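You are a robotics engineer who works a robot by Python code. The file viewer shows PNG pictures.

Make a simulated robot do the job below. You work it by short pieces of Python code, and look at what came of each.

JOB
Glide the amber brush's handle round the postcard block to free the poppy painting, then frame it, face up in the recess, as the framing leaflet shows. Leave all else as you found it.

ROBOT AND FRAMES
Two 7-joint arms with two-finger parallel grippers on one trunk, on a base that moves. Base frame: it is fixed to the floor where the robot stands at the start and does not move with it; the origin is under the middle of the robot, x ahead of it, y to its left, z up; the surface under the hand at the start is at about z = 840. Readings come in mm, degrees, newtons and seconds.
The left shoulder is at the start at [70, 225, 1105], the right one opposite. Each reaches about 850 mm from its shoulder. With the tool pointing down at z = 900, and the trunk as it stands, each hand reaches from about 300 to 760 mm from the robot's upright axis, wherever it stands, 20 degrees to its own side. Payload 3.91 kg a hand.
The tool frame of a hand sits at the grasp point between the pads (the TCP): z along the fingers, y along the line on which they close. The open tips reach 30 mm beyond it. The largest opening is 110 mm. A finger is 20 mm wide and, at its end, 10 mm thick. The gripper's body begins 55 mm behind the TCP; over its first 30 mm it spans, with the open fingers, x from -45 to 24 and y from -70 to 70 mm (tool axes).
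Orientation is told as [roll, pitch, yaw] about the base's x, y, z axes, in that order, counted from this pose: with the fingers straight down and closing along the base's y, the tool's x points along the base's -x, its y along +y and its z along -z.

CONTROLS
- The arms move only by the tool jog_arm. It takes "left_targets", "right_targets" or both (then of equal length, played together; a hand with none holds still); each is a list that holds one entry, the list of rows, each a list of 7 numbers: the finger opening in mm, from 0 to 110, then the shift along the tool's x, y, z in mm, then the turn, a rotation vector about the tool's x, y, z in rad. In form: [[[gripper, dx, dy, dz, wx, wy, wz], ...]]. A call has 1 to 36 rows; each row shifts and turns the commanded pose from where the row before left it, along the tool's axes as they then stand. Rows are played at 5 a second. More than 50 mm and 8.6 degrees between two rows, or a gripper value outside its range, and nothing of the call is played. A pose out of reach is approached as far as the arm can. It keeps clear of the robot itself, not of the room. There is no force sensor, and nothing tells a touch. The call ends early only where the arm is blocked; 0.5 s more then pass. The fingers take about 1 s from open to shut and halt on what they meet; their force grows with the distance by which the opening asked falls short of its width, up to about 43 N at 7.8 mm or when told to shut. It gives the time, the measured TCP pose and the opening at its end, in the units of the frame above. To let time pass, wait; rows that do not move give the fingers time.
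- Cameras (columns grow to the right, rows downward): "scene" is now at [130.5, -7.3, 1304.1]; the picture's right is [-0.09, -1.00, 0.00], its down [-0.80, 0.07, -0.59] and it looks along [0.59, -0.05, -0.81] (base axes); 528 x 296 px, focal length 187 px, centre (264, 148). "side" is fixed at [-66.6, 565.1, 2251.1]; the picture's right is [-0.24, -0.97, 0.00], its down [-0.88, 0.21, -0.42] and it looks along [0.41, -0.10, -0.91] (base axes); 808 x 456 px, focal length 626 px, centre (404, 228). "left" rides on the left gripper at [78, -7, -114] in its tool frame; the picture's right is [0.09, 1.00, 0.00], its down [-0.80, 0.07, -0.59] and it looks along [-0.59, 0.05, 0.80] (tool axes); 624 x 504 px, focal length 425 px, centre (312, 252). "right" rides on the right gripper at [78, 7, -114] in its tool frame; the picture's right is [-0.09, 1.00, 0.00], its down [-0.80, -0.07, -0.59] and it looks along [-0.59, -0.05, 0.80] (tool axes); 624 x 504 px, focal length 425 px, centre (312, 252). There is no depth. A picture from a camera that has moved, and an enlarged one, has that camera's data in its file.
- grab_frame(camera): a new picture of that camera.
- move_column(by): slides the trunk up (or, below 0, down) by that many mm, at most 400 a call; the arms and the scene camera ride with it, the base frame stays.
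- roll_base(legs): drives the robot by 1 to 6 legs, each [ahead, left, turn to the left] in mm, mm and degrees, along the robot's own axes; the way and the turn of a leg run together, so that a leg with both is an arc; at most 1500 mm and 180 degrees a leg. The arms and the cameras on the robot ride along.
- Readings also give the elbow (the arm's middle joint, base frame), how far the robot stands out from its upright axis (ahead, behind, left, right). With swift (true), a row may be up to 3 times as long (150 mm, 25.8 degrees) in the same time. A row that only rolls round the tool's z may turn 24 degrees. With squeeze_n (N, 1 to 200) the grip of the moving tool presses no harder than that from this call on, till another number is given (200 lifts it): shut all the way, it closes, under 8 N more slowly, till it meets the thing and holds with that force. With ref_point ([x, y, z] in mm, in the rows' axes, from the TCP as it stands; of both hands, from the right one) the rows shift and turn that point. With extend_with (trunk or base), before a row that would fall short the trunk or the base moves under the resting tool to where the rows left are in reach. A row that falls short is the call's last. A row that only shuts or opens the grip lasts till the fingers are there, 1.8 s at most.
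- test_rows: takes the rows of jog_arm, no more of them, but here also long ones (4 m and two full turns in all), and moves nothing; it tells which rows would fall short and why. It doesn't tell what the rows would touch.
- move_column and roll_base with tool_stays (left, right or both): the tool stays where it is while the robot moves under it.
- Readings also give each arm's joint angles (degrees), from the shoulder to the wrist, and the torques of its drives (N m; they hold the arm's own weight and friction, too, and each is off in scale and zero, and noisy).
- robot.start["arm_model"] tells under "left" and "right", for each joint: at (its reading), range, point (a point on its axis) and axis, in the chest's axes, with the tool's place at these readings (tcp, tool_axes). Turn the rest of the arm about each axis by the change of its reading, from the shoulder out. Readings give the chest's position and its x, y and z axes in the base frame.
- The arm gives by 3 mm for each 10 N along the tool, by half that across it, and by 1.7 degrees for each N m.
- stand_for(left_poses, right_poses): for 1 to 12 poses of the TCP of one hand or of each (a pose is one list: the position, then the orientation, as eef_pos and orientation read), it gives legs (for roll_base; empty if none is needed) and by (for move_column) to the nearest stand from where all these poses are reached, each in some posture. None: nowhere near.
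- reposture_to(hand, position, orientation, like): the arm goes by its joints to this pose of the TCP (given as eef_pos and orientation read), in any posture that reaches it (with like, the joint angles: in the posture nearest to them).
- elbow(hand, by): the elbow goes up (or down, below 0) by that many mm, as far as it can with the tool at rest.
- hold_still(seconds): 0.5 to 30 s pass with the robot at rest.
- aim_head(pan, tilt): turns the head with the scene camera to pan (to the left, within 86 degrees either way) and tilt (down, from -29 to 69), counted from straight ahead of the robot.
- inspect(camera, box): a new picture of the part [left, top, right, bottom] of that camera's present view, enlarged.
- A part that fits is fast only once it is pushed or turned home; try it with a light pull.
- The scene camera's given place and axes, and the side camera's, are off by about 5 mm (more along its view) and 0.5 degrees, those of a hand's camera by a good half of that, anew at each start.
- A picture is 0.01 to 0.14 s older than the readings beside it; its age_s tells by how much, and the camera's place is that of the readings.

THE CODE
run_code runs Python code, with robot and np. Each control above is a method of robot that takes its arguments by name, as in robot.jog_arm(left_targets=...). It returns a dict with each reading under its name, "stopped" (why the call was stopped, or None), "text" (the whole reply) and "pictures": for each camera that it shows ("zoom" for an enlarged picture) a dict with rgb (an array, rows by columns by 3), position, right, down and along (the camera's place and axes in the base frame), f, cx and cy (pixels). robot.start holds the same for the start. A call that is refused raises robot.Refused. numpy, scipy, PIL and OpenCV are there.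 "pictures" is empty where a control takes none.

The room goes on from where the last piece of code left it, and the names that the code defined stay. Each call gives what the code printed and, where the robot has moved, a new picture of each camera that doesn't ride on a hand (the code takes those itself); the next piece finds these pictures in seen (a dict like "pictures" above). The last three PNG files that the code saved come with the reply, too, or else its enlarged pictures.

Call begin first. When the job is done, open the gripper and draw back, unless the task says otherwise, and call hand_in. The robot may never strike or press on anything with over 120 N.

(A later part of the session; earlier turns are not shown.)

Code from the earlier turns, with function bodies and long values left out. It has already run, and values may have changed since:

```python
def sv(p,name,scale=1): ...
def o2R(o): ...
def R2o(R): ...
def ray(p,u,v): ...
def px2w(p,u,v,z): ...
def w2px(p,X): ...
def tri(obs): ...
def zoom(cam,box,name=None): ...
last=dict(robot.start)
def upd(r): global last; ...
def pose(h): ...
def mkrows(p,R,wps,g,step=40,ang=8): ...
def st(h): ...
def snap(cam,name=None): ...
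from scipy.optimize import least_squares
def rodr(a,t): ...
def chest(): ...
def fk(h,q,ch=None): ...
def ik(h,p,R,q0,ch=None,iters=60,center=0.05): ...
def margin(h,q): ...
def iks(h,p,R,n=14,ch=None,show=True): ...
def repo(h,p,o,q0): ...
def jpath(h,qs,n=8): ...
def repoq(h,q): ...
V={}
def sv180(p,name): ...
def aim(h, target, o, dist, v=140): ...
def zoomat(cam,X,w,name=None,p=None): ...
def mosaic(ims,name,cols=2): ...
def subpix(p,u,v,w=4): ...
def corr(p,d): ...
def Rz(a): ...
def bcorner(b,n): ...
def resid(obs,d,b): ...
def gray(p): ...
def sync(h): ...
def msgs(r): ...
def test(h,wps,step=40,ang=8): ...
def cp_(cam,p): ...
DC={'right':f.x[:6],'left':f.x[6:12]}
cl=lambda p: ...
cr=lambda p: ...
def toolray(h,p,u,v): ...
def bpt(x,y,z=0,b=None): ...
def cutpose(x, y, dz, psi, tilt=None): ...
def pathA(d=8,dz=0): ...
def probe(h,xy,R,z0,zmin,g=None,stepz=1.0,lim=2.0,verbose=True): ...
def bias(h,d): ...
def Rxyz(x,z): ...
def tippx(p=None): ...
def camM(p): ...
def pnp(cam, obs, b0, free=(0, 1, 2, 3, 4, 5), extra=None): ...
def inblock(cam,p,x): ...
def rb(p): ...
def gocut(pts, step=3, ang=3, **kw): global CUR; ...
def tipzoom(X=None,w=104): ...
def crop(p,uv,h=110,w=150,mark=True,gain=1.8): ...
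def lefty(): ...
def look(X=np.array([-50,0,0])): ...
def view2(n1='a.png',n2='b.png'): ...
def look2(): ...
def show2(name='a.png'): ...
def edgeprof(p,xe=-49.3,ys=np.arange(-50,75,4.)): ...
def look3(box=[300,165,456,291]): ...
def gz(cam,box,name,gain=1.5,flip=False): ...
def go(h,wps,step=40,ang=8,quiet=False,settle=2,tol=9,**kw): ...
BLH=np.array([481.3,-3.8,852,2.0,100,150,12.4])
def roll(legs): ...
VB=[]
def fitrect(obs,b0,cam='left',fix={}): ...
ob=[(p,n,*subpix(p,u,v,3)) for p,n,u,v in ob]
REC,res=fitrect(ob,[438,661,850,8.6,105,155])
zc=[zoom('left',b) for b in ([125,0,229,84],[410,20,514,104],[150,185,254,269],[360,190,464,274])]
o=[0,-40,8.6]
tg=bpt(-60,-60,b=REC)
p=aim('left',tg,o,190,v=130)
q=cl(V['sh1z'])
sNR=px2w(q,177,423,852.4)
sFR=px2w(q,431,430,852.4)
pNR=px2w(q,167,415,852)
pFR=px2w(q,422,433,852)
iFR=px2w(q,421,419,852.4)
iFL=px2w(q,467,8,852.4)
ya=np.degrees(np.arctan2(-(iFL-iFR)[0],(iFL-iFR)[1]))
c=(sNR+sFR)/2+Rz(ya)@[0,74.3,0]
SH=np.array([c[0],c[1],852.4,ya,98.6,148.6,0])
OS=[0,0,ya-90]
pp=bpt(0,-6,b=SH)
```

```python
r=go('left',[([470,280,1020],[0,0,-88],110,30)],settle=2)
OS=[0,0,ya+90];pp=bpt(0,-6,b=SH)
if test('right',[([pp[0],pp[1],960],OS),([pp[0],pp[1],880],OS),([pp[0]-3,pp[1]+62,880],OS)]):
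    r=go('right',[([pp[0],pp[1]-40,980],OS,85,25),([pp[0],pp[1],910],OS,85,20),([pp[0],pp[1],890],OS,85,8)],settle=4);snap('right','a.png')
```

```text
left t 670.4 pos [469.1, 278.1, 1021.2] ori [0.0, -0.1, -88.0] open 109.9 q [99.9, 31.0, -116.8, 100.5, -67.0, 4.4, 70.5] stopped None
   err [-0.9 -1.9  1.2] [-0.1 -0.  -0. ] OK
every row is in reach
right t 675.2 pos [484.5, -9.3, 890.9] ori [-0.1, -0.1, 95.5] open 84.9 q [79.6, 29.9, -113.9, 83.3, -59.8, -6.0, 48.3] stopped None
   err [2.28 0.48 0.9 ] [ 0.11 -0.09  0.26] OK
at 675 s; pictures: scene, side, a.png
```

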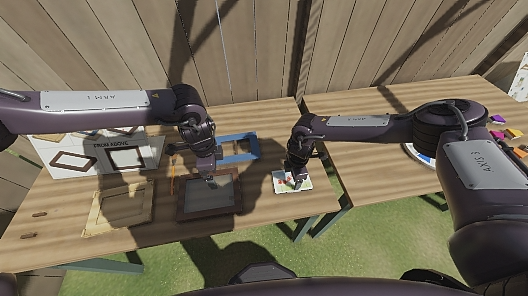

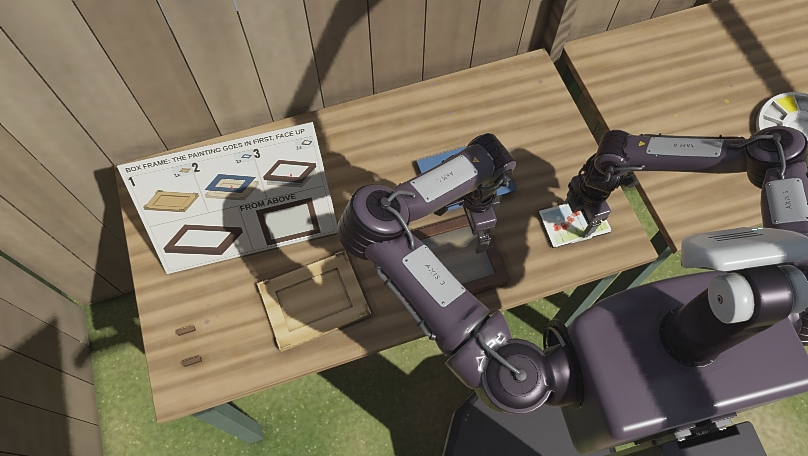

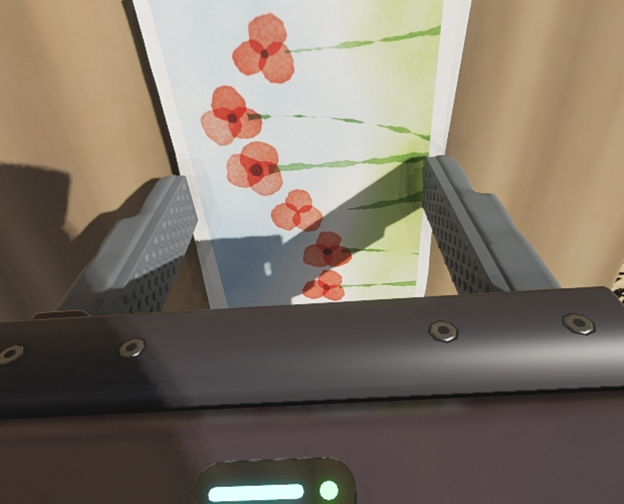

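```python
bias('right',[1.8,0.3,0.6])
log=[]
for z in (885,883.5,882.5,881.5,880.8):
    r=go('right',[([pp[0],pp[1],z],OS,85)],quiet=True,settle=3);log.append((z,last['right_eef_pos'][2],last['right_joint torques']));print(log[-1])
pa=snap('right')
d=Rz(3)@[0,15,0]
r=go('right',[([pp[0]+d[0],pp[1]+d[1],880.8],OS,85,1.5)],settle=3);print(last['right_joint torques'])
pb=snap('right');mosaic([pa['rgb'][:320],pb['rgb'][:320]],'a.png');gz('side',[530,185,630,255],'b.png',1.0);
```

```text
(885, 883.3, [16.97, 1.62, 7.55, 0.36, 0.07, -0.15, -0.04])
(883.5, 884.1, [16.51, 0.93, 7.12, -0.18, 0.04, -0.01, -0.05])
(882.5, 884.1, [15.21, 1.51, 6.52, 0.08, 0.17, -0.16, -0.03])
(881.5, 884.1, [14.21, 1.29, 5.98, -0.1, 0.22, 0.03, 0.0])
(880.8, 883.5, [14.35, 1.46, 5.84, -0.62, 0.31, -0.13, -0.04])
right t 682.4 pos [481.6, 5.5, 883.8] ori [0.0, 0.0, 95.5] open 84.9 q [78.3, 27.6, -113.4, 81.9, -59.9, -6.6, 49.2] stopped None
   err [0.16 0.3  3.  ] [0.   0.   0.26] OK
[14.38, 0.43, 6.22, 0.35, 0.49, 0.07, -0.05]
at 682 s; pictures: scene, side, a.png, b.png
```

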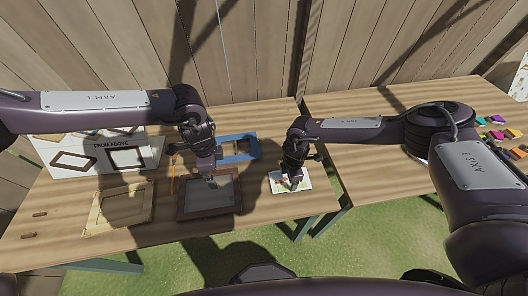

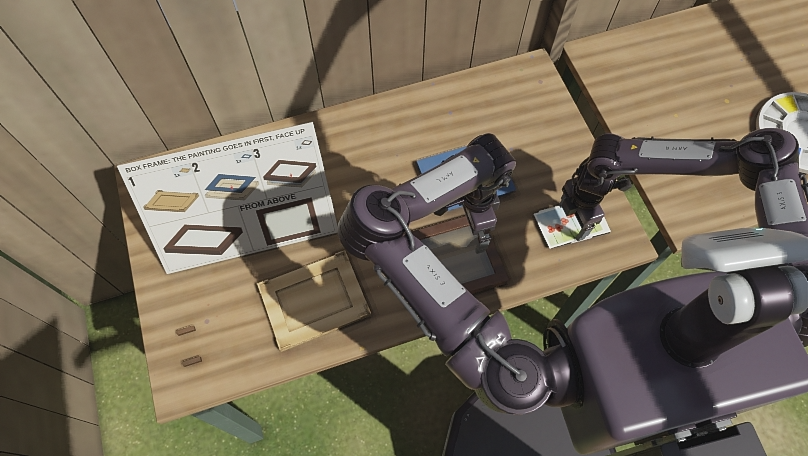

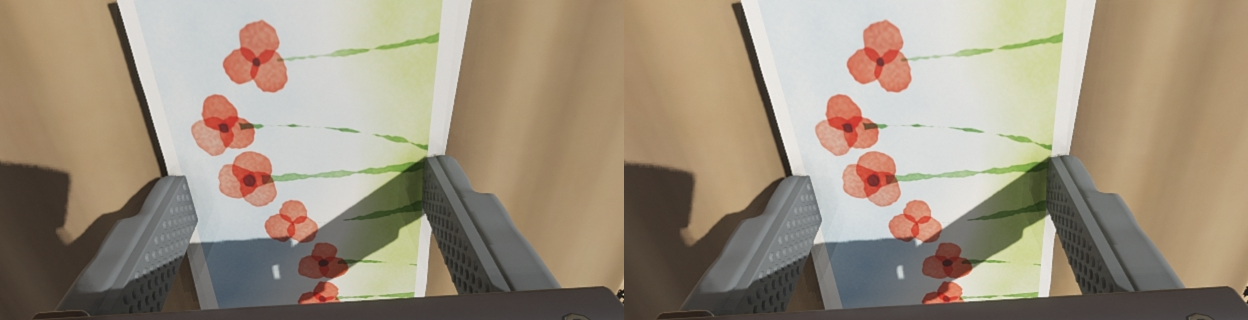

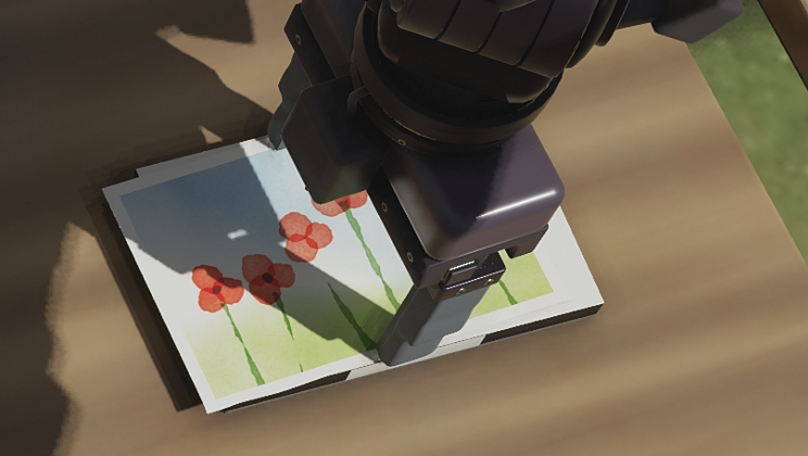

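```python
pe=bpt(0,49,b=BLH);OS2=[0,0,92.0]
r=go('right',[([pp[0]+d[0],pp[1]+d[1],882],OS,85),([pe[0],pe[1],882],OS2,85,2)],settle=3)
r=go('right',[([pe[0],pe[1],888],OS2,85,1.5),([pe[0],pe[1],930],OS2,85,10)],settle=2);pa=snap('right')
r=go('right',[([484,-110,950],[0,-25,92],110,20),([484,-130,900],[0,-50,92],110,20)],settle=3)
gz('right',[190,110,430,303],'b.png',1.1,True);gz('scene',[255,150,328,205],'c.png',1.1);
```

```text
right t 687.5 pos [478.8, 45.1, 882.5] ori [0.0, -0.1, 92.3] open 84.9 q [76.7, 22.1, -111.0, 79.3, -62.0, -7.6, 55.3] stopped None
   err [-0.79 -0.07  0.5 ] [0.1 0.  0.3] OK
right t 689.9 pos [479.7, 45.8, 928.5] ori [0.1, -0.2, 92.3] open 84.9 q [81.9, 24.5, -109.4, 85.8, -66.6, -5.8, 59.0] stopped None
   err [ 0.11  0.63 -1.5 ] [0.2  0.11 0.3 ] OK
right t 693.7 pos [483.3, -129.7, 899.2] ori [0.3, -50.2, 92.1] open 109.6 q [65.5, 53.7, -105.5, 64.7, -38.5, 49.8, 17.6] stopped None
   err [-0.7  0.3 -0.8] [0.19 0.2  0.33] OK
at 694 s; pictures: scene, side, b.png, c.png
```

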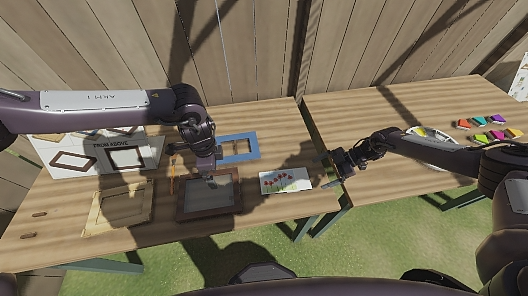

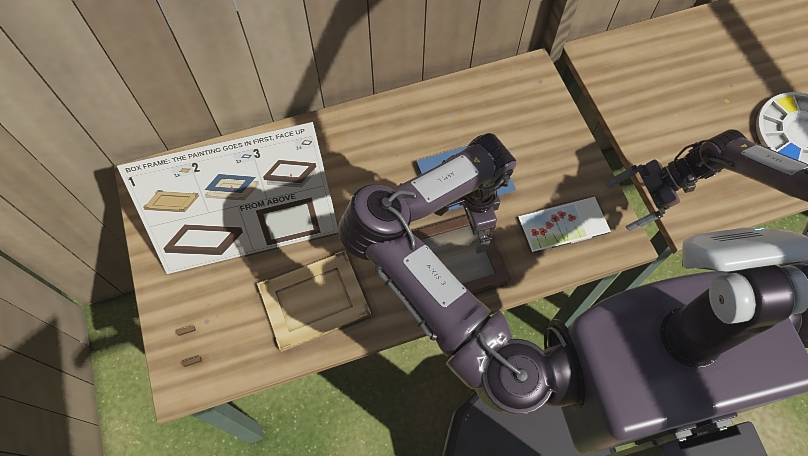

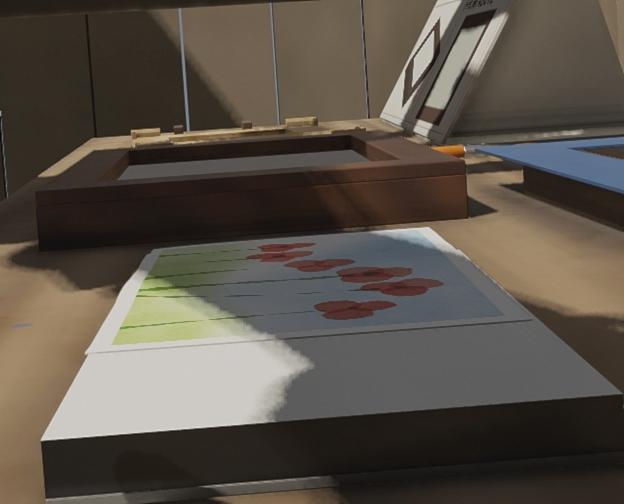

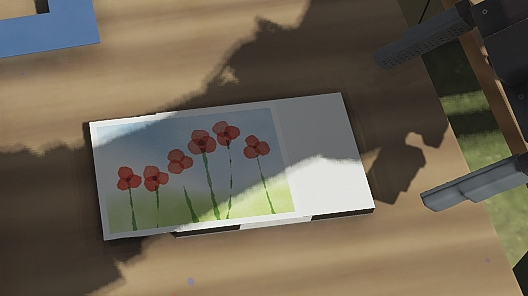

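```python
OS=[0,0,-88];pp=bpt(-1,89,b=BLH)
if test('left',[([pp[0],pp[1],940],OS),([pp[0],pp[1],877],OS)]):
    r=go('left',[([pp[0],pp[1],960],OS,110,25),([pp[0],pp[1],905],OS,110,15)],settle=4)
    V['sh2']=snap('left','a.png');V['sh2z']=zoom('left',[140,0,480,275],'b.png')
```

```text
every row is in reach
left t 697.2 pos [476.4, 84.1, 905.0] ori [0.1, 0.0, -87.7] open 109.9 q [80.9, -7.7, -118.2, 61.2, -61.7, 4.3, 74.5] stopped None
   err [-0.79 -1.01  0.  ] [ 0.  -0.1  0.3] OK
at 697 s; pictures: scene, side, a.png, b.png
```

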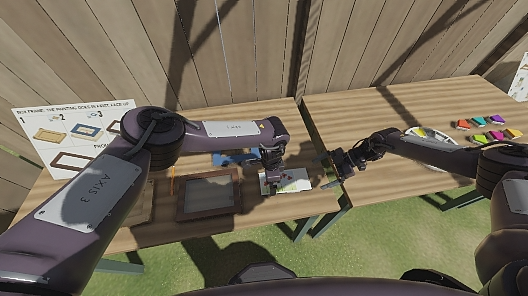

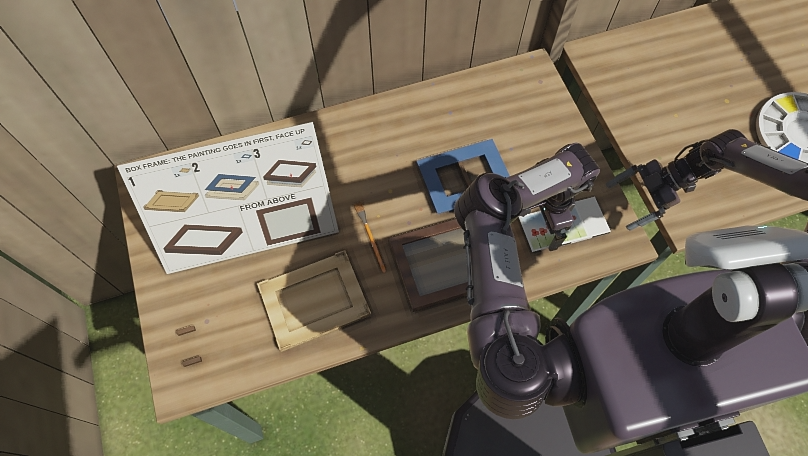

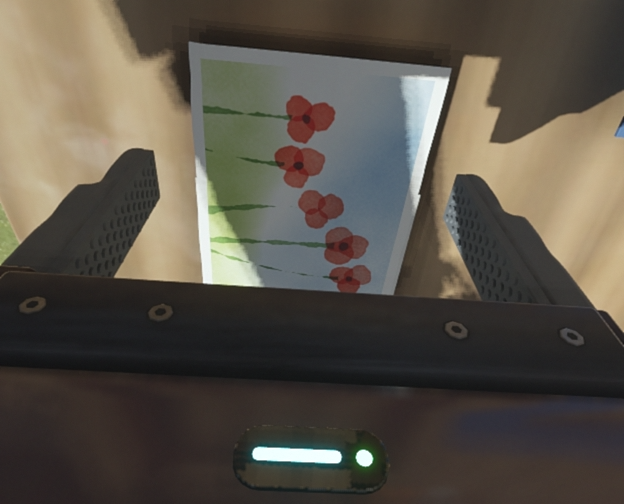

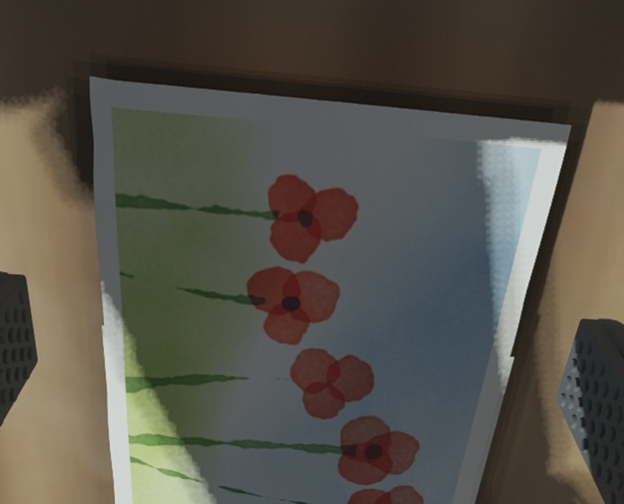

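```python
P,R=pose('left');q=cl(V['sh2z'])
for nm,uv,z in (('NL',(90,76),851),('FL',(571,125),851),('near',(104,323),852.3),('far',(511,355),852.3),('padFL',(516,356),852)):
    X=px2w(q,*uv,z);print(nm,X,R.T@(X-P))
for z in (849,851,852.4): print(z,np.linalg.norm(px2w(q,90,76,z)-px2w(q,571,125,z)))
```

```text
NL [429.17 123.39 851.  ] [ 41.15 -45.71  53.92]
FL [526.04 126.14 851.  ] [40.02 51.19 54.09]
near [430.19  70.4  852.3 ] [-11.84 -46.81  52.62]
far [527.65  73.87 852.3 ] [-12.27  50.71  52.79]
padFL [529.03  73.61 852.  ] [-12.6   52.07  53.09]
849 98.06568837181015
851 96.91567335152756
852.4 96.11066283732997
at 697 s; pictures: none, as the robot has not moved
```

```python
st('left'); st('right')
import inspect as _i
pl=snap('left','a_l.png'); pr=snap('right','a_r.png'); ps=snap('side','a_s.png')
```

```text
left t 697.2 pos [476.4, 84.1, 905.0] ori [0.1, 0.0, -87.7] open 109.9 q [80.9, -7.7, -118.2, 61.2, -61.7, 4.3, 74.5] stopped None
right t 697.2 pos [483.4, -130.2, 899.3] ori [0.3, -50.2, 92.1] open 109.6 q [65.1, 53.2, -105.5, 64.1, -38.2, 49.8, 17.6] stopped None
<lambda> (p)
at 697 s; pictures: a_l.png, a_r.png, a_s.png
```

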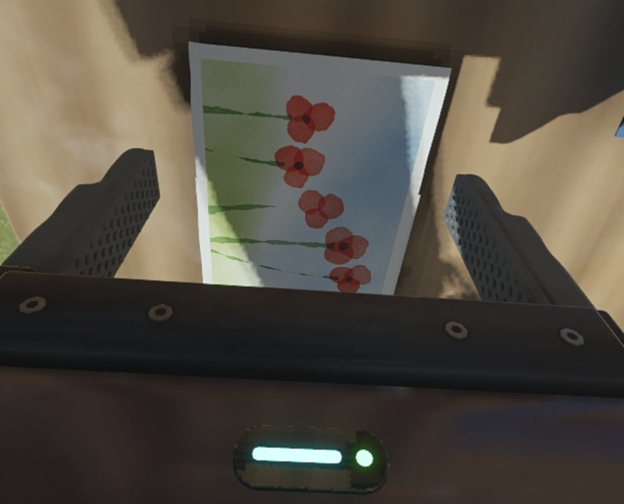

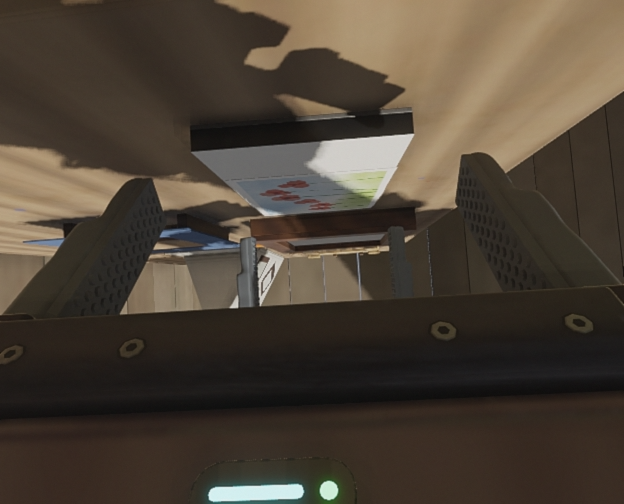

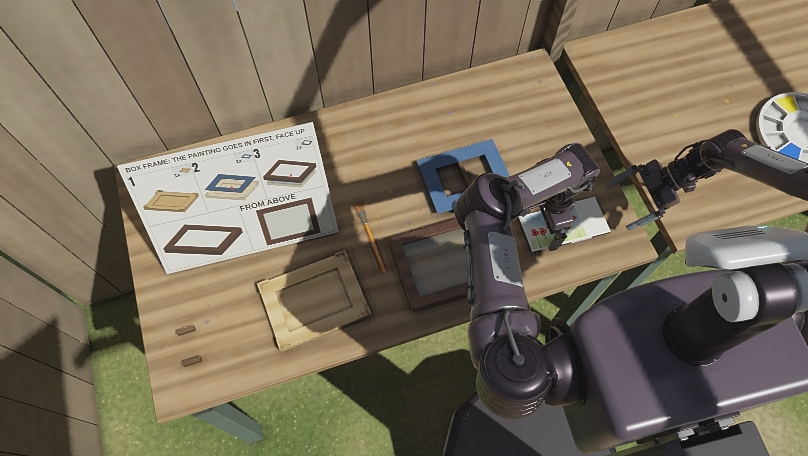

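```python
zoom('side',[110,115,350,280],'leaf.png'); zoom('side',[150,235,400,375],'base.png')
```

```text
at 697 s; pictures: leaf.png, base.png
```

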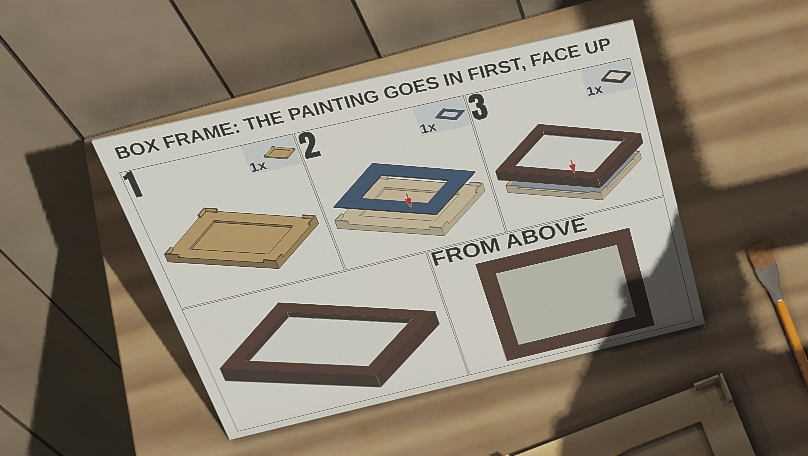

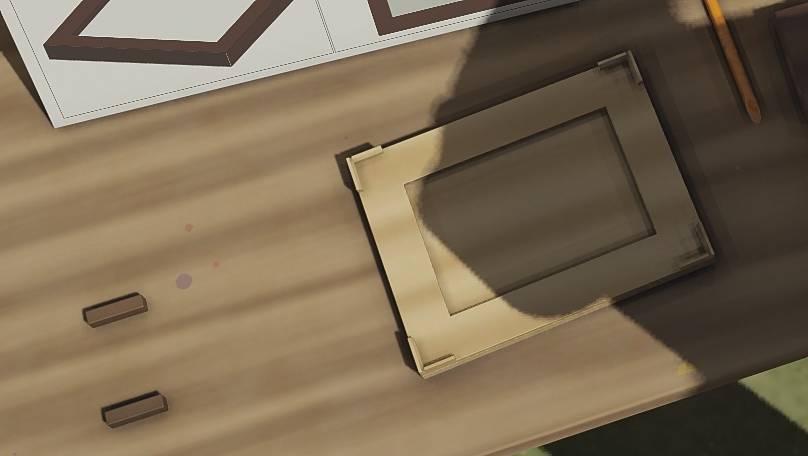

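```python
r=go('left',[([478.5,87,890],[0,0,-88],110,10),([478.5,87,876.5],[0,0,-88],110,5)],ang=4)
p=snap('left','a_l.png'); q=snap('right','a_r.png')
zoom('right',[200,150,440,310],'a_rz.png')
```

```text
left t 699.6 pos [478.6, 86.2, 876.1] ori [0.1, 0.0, -87.7] open 109.9 q [77.2, -9.3, -120.2, 56.1, -59.3, 4.1, 72.1] stopped None
   err [ 0.1 -0.8 -0.4] [ 0.  -0.1  0.3] OK
at 700 s; pictures: scene, side, a_l.png, a_r.png, a_rz.png
```

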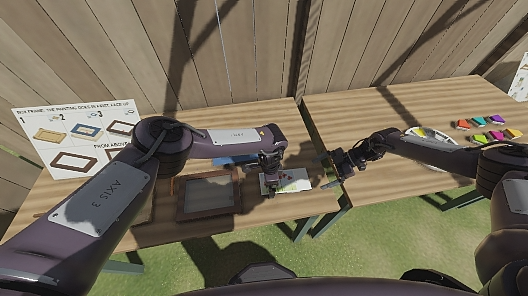

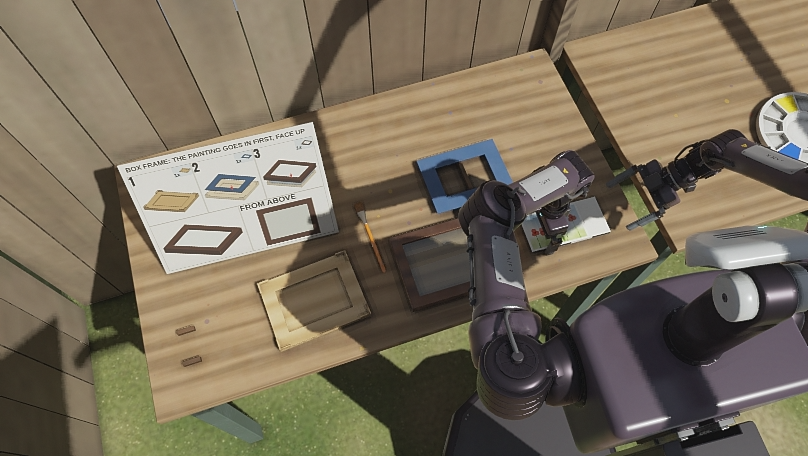

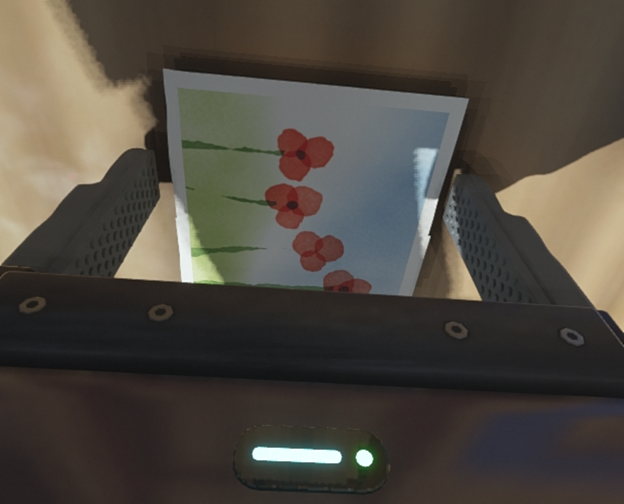

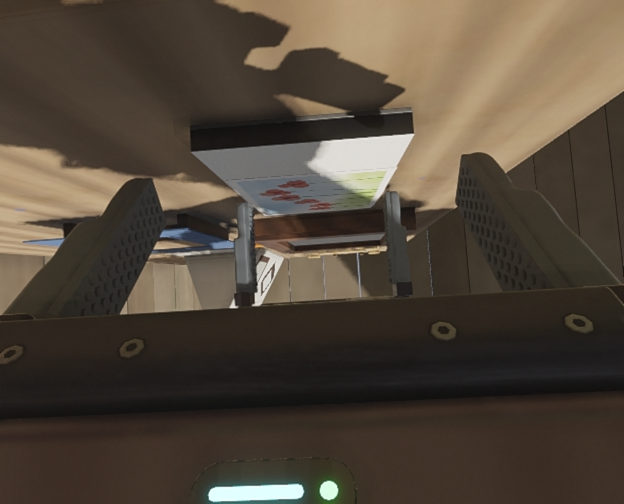

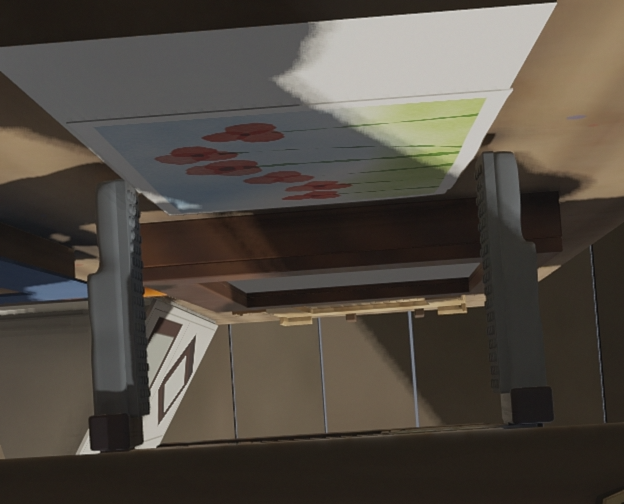

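```python
r=go('left',[([478.3,87,875.5],[0,0,-88],110,5),([478.3,87,875.5],[0,0,-88],104,5)],ang=4,settle=3)
r=go('left',[([478.3,87,875.5],[0,0,-88],98,5)],ang=4,settle=4)
p=snap('left','a_l.png')
gz('right',[200,130,440,290],'a_rz.png',1.3,True)
```

```text
left t 700.9 pos [478.4, 86.6, 874.1] ori [-0.1, -0.1, -87.9] open 103.8 q [77.0, -9.6, -120.4, 55.3, -59.4, 4.5, 71.8] stopped None
   err [ 0.1 -0.4 -1.4] [-0.1  0.1  0.1] OK
left t 702.5 pos [478.3, 86.4, 874.2] ori [0.3, 0.1, -87.9] open 98.3 q [77.1, -9.5, -120.3, 55.8, -59.3, 3.9, 72.1] stopped None
   err [ 0.  -0.6 -1.3] [ 0.11 -0.3   0.1 ] OK
at 703 s; pictures: scene, side, a_l.png, a_rz.png
```

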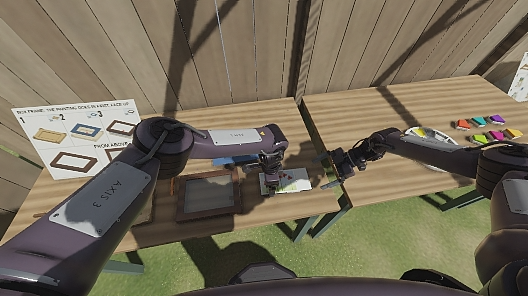

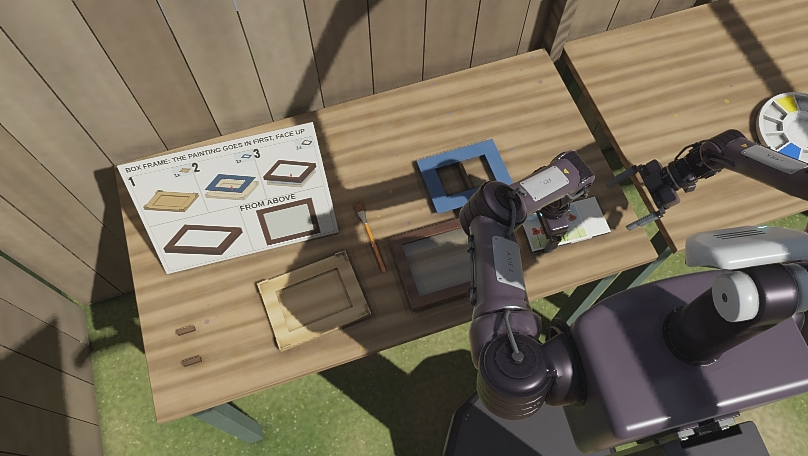

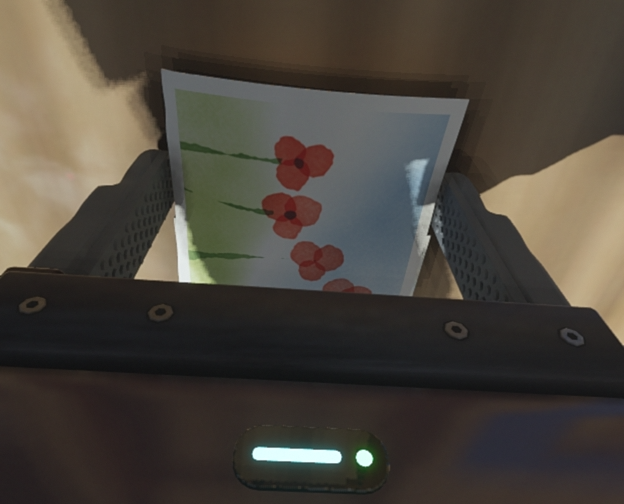

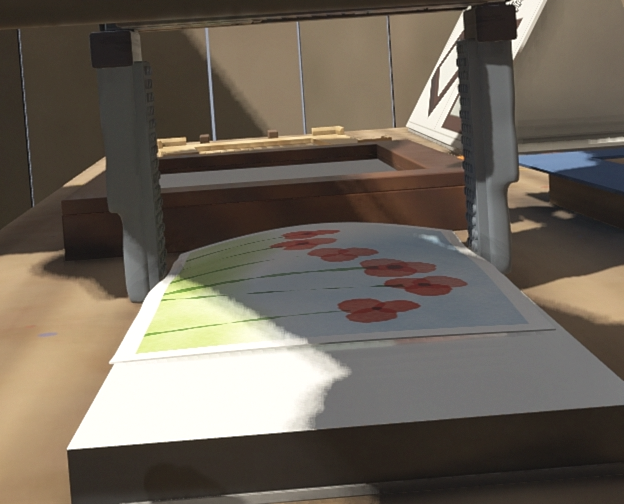

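```python
r=go('left',[([478.3,87,895],[0,0,-88],98,3)],ang=4,settle=2)
p=snap('left','a_l.png')
gz('right',[200,130,440,290],'a_rz.png',1.3,True)
```

```text
left t 704.4 pos [478.0, 85.3, 895.7] ori [0.3, 0.1, -87.9] open 98.3 q [79.4, -8.0, -118.5, 59.4, -61.2, 3.5, 73.2] stopped None
   err [-0.3 -1.7  0.7] [ 0.11 -0.3   0.1 ] OK
at 704 s; pictures: scene, side, a_l.png, a_rz.png
```

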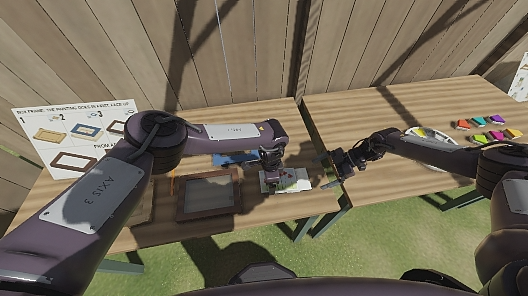

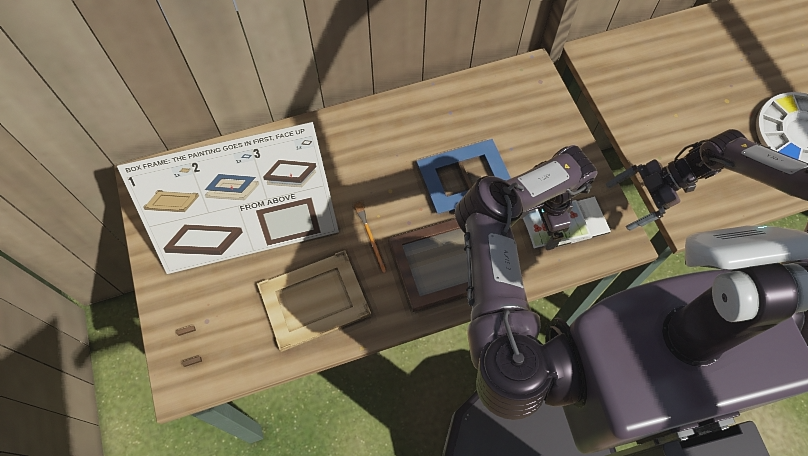

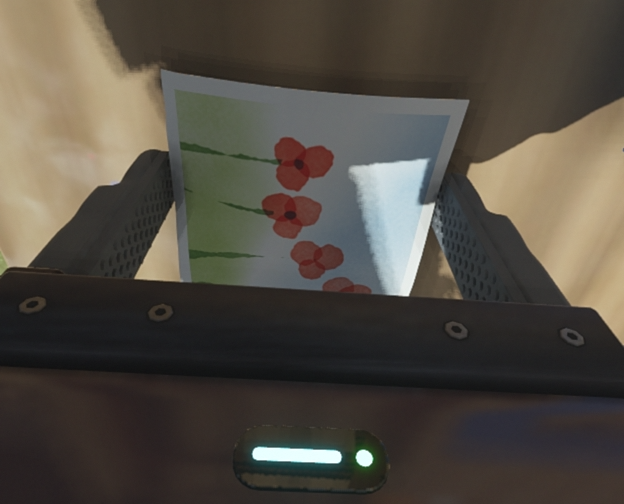

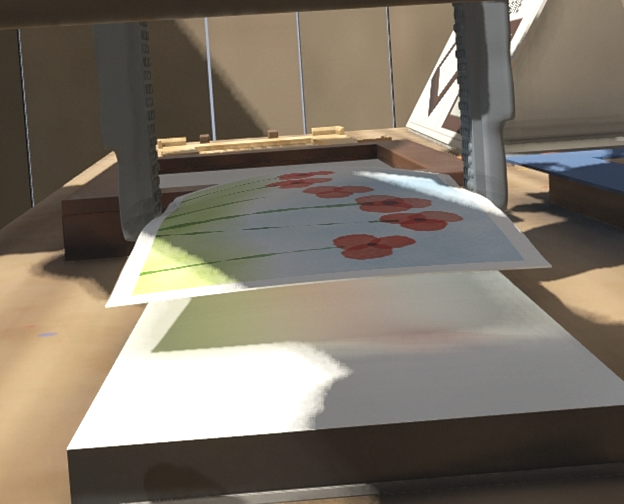

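```python
r=go('left',[([478.3,87,935],[0,0,-88],98,6)],ang=4,settle=1)
print(test('left',[([450,400,935],[0,0,-84],98,15),([427.8,692.9,935],[0,0,-80.7],98,15),([427.8,692.9,883],[0,0,-80.7],98,15)]))
p=snap('left','a_l.png'); q=snap('right','a_r.png')
```

```text
left t 706.2 pos [476.1, 85.6, 935.0] ori [0.3, 0.1, -87.9] open 98.3 q [83.7, -5.4, -114.8, 65.5, -65.0, 3.5, 75.3] stopped None
   err [-2.2 -1.4  0. ] [ 0.11 -0.3   0.1 ] OK
Traceback (most recent call last):
  File "code136", line 2, in <module>
    print(test('left',[([450,400,935],[0,0,-84],98,15),([427.8,692.9,935],[0,0,-80.7],98,15),([427.8,692.9,883],[0,0,-80.7],98,15)]))
          ~~~~^^^^^^^^^^^^^^^^^^^^^^^^^^^^^^^^^^^^^^^^^^^^^^^^^^^^^^^^^^^^^^^^^^^^^^^^^^^^^^^^^^^^^^^^^^^^^^^^^^^^^^^^^^^^^^^^^^^^^^
  File "code22", line 25, in test
    r=robot.test_rows(**{h+'_targets':[rows]});print(r['text']);return r['text'].startswith('every')
Refused: the rows must be a list of 1 to 36 entries
at 706 s; pictures: scene, side
```

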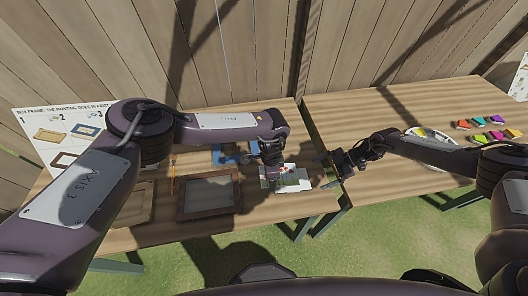

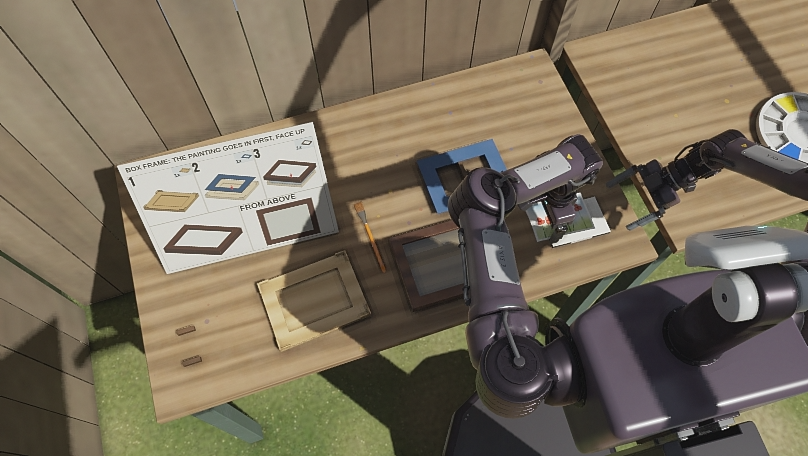

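```python
print(test('left',[([450,400,935],[0,0,-84],98,45),([427.8,692.9,935],[0,0,-80.7],98,45),([427.8,692.9,883],[0,0,-80.7],98,45)]))
print({k:v for k,v in last.items() if 'elbow' in k})
p=snap('left','a_l.png'); q=snap('right','a_r.png')
```

```text
every row is in reach
True
{'left_elbow': [362.5, 326.0, 1315.6], 'right_elbow': [245.6, -304.0, 1271.3]}
at 706 s; pictures: scene, side, a_l.png, a_r.png
```

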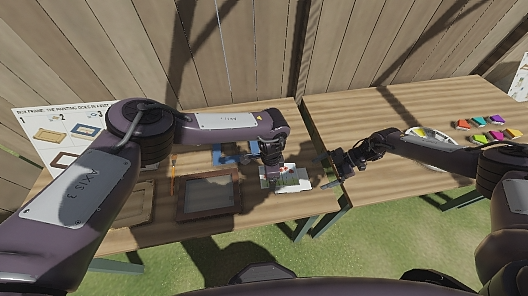

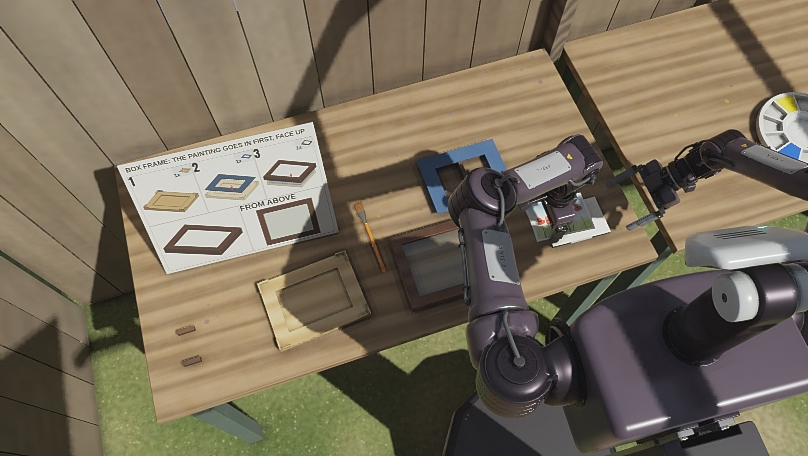

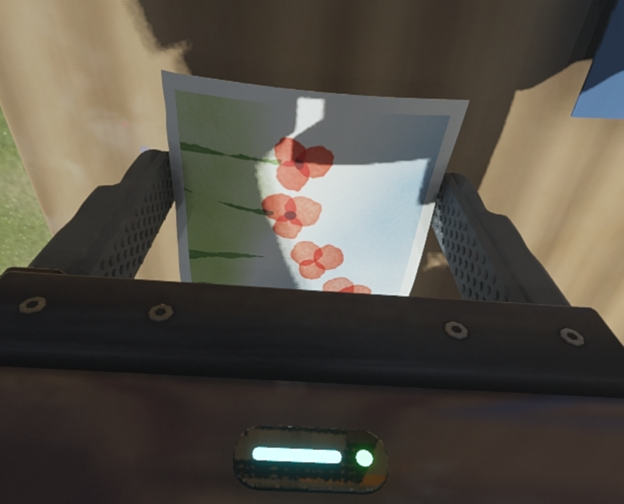

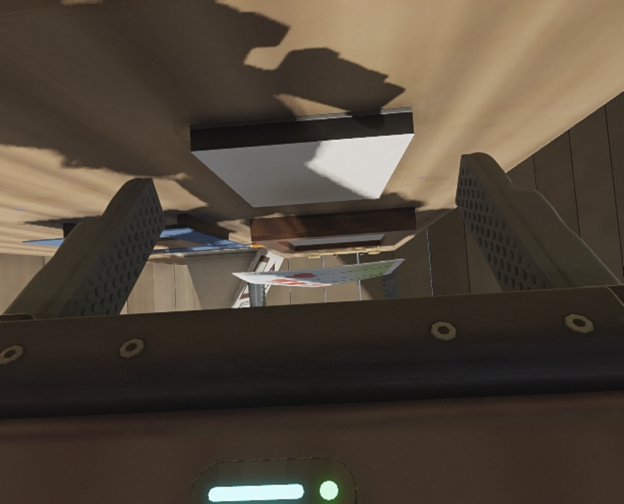

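```python
r=go('left',[([476,100,935],[0,0,-88],98,6),([450,400,935],[0,0,-84],98,14)],ang=4,settle=1)
p=snap('left','a_l.png')
if r['ok']:
    r=go('left',[([432,660,935],[0,0,-80.7],98,14),([431,670,935],[0,0,-80.7],98,6)],ang=4,settle=2)
p=snap('left','a_l2.png')
```

```text
left t 711.9 pos [448.8, 399.2, 933.9] ori [0.2, 0.0, -84.0] open 98.3 q [92.2, 47.7, -123.8, 99.6, -57.7, -4.0, 56.5] stopped None
   err [-1.2 -0.8 -1.1] [ 0.02 -0.2   0.  ] OK
left t 717.2 pos [428.9, 669.5, 934.3] ori [0.1, -0.1, -80.7] open 98.3 q [92.7, 72.6, -124.4, 78.1, -58.6, 7.0, 16.6] stopped None
   err [-2.1 -0.5 -0.7] [-0.08 -0.11  0.  ] OK
at 717 s; pictures: scene, side, a_l.png, a_l2.png
```

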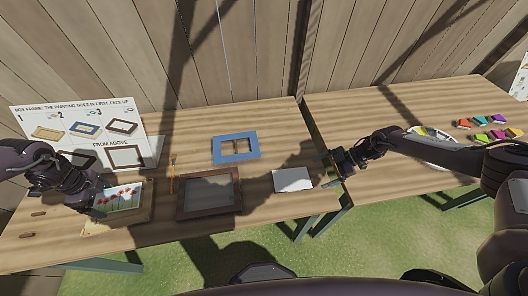

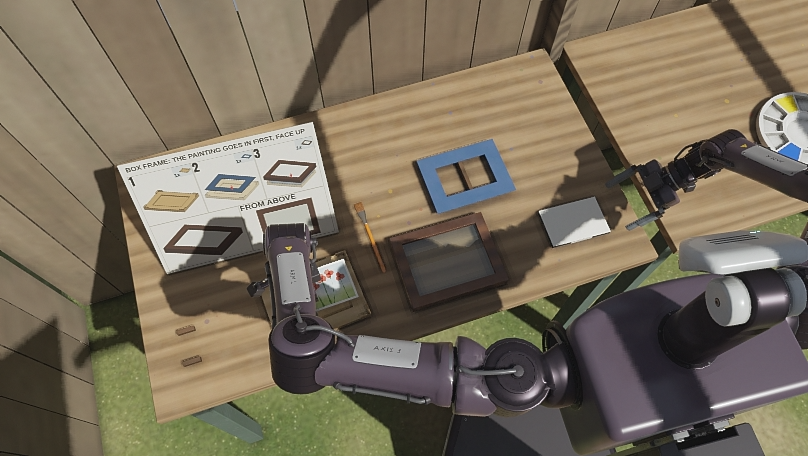

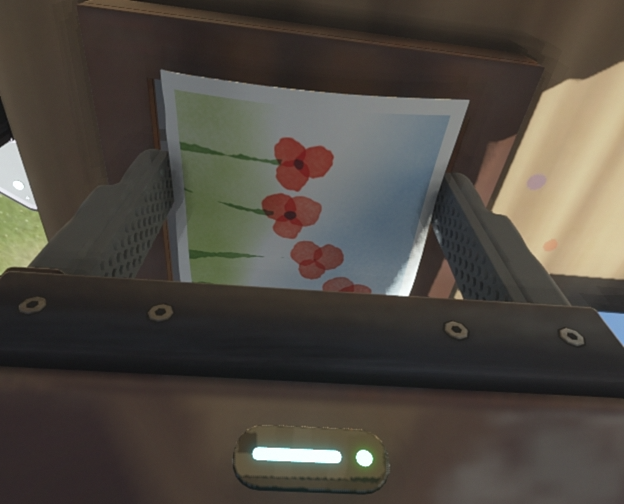

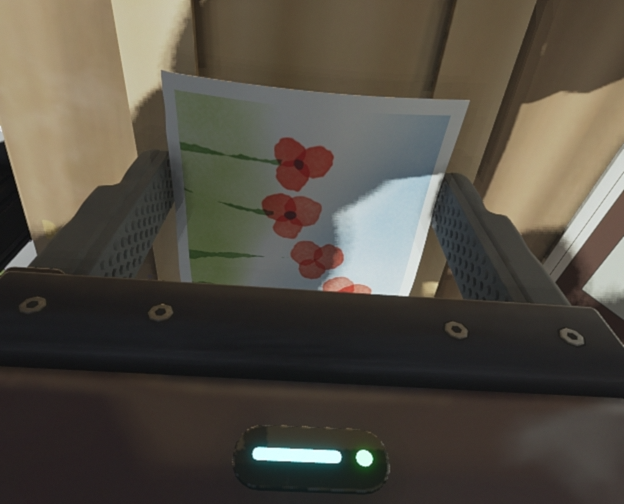

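```python
sync('left')
r=go('left',[([427.8,692.9,925],[0,0,-80.7],98,8),([427.8,692.9,900],[0,0,-80.7],98,5)],ang=4,settle=2)
p=cl(snap('left','a_l.png'))
print(REC)
for n in ('NL','FL','NR','FR'):
    X=bcorner(REC,n); print(n,np.round(X,1),np.round(w2px(p,X),1))
gz('left',[120,0,520,200],'a_z.png',1.6,False)
```

```text
left t 719.5 pos [427.7, 693.1, 898.7] ori [0.1, -0.1, -80.7] open 98.3 q [82.6, 69.2, -120.6, 69.3, -53.3, 10.0, 13.4] stopped None
   err [-0.1  0.2 -1.3] [-0.08 -0.11  0.  ] OK
[433.54 658.1  852.81   9.26 105.53 155.33   0.  ]
NL [369.  726.3 852.8] [164.1  44.5]
FL [473.1 743.2 852.8] [463.   72.5]
NR [394.  573.  852.8] [197.  346.9]
FR [498.1 589.9 852.8] [382.9 357.9]
at 720 s; pictures: scene, side, a_l.png, a_z.png
```

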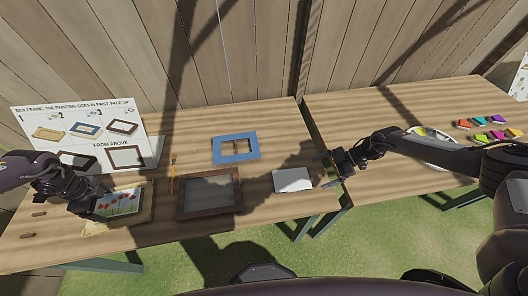

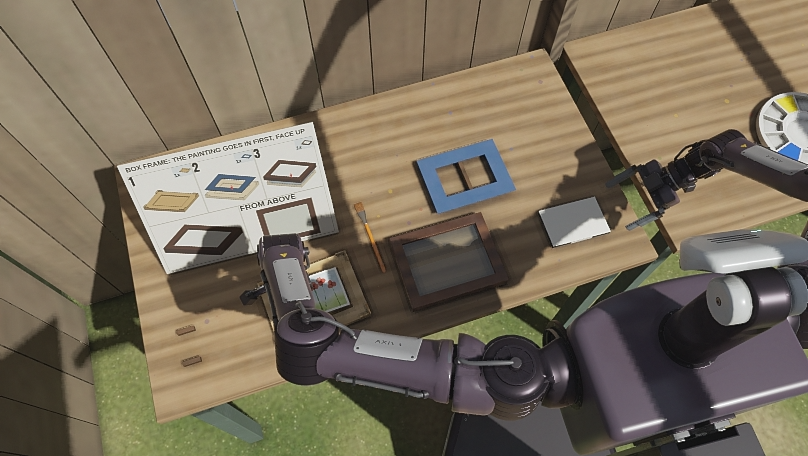

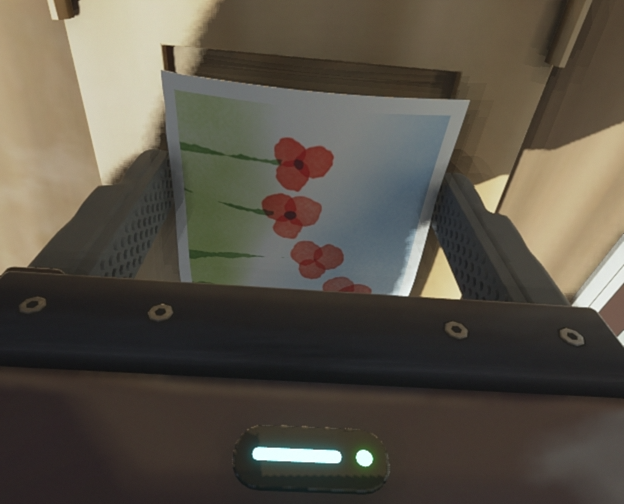

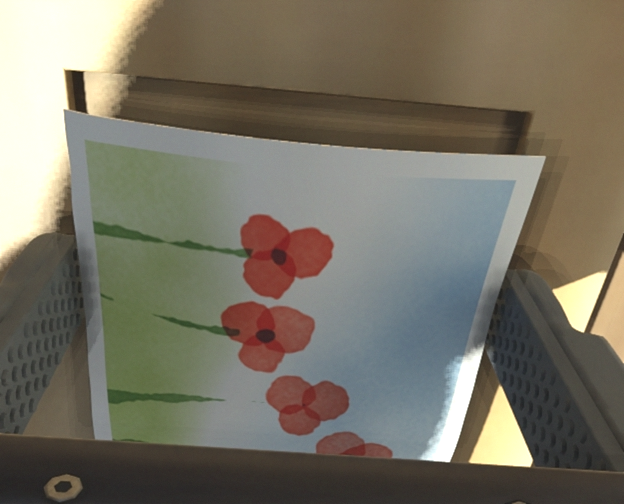

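```python
def inrec(X):
    d=np.array(X)[:2]-REC[:2]; a=np.radians(REC[3]); return np.round([d[0]*np.cos(a)+d[1]*np.sin(a),-d[0]*np.sin(a)+d[1]*np.cos(a)],1)
for z in (870,872,874,876):
    a=px2w(p,161.5,70.5,z); b=px2w(p,469,100,z); print(z,inrec(a),inrec(b),np.linalg.norm(a-b))
print('rec',inrec(px2w(p,163,45,852.8)),inrec(px2w(p,461,72,852.8)))
print('tcp',inrec(pose('left')[0]))
s=snap('side'); zoom('side',[270,230,390,340],'a_s.png'); zoom('scene',[60,160,170,240],'a_c.png')
```

```text
870 [-49.3  73.5] [51.2 72.9] 100.48344262280959
872 [-48.6  74. ] [50.5 73.5] 99.08243445839683
874 [-48.   74.5] [49.7 74. ] 97.68142629398398
876 [-47.4  75. ] [48.9 74.5] 96.2804181295712
rec [-53.1  77.5] [52.  77.8]
tcp [-0.1 35.5]
at 720 s; pictures: a_s.png, a_c.png
```

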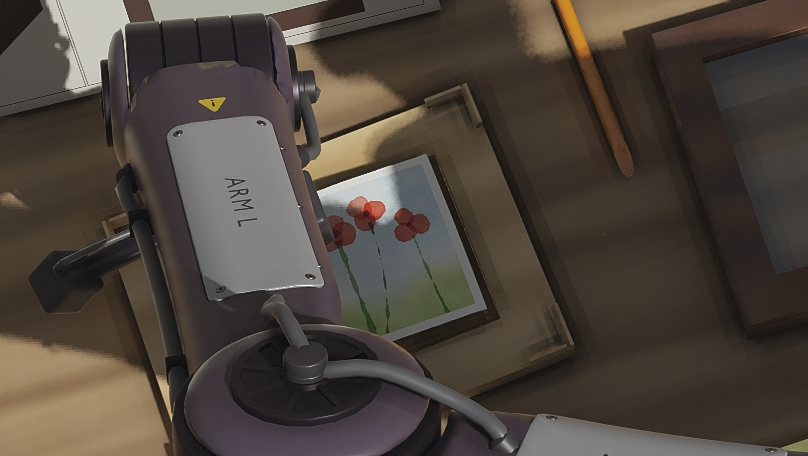

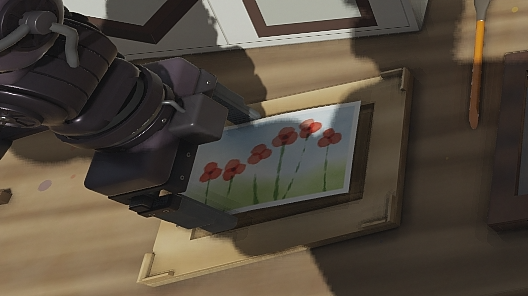

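```python
r=go('left',[([426.8,692.8,890],[0,0,-80.5],98,4),([426.8,692.8,885],[0,0,-80.5],98,3)],ang=4,settle=2)
p=cl(snap('left','a_l.png'))
zoom('side',[270,230,390,340],'a_s.png'); zoom('scene',[60,160,170,240],'a_c.png')
```

```text
left t 721.0 pos [428.2, 694.3, 884.5] ori [0.1, -0.1, -80.7] open 98.3 q [80.0, 67.7, -120.6, 67.3, -50.9, 10.8, 13.7] stopped None
   err [ 1.4  1.5 -0.5] [-0.08 -0.11 -0.2 ] OK
at 721 s; pictures: scene, side, a_l.png, a_s.png, a_c.png
```

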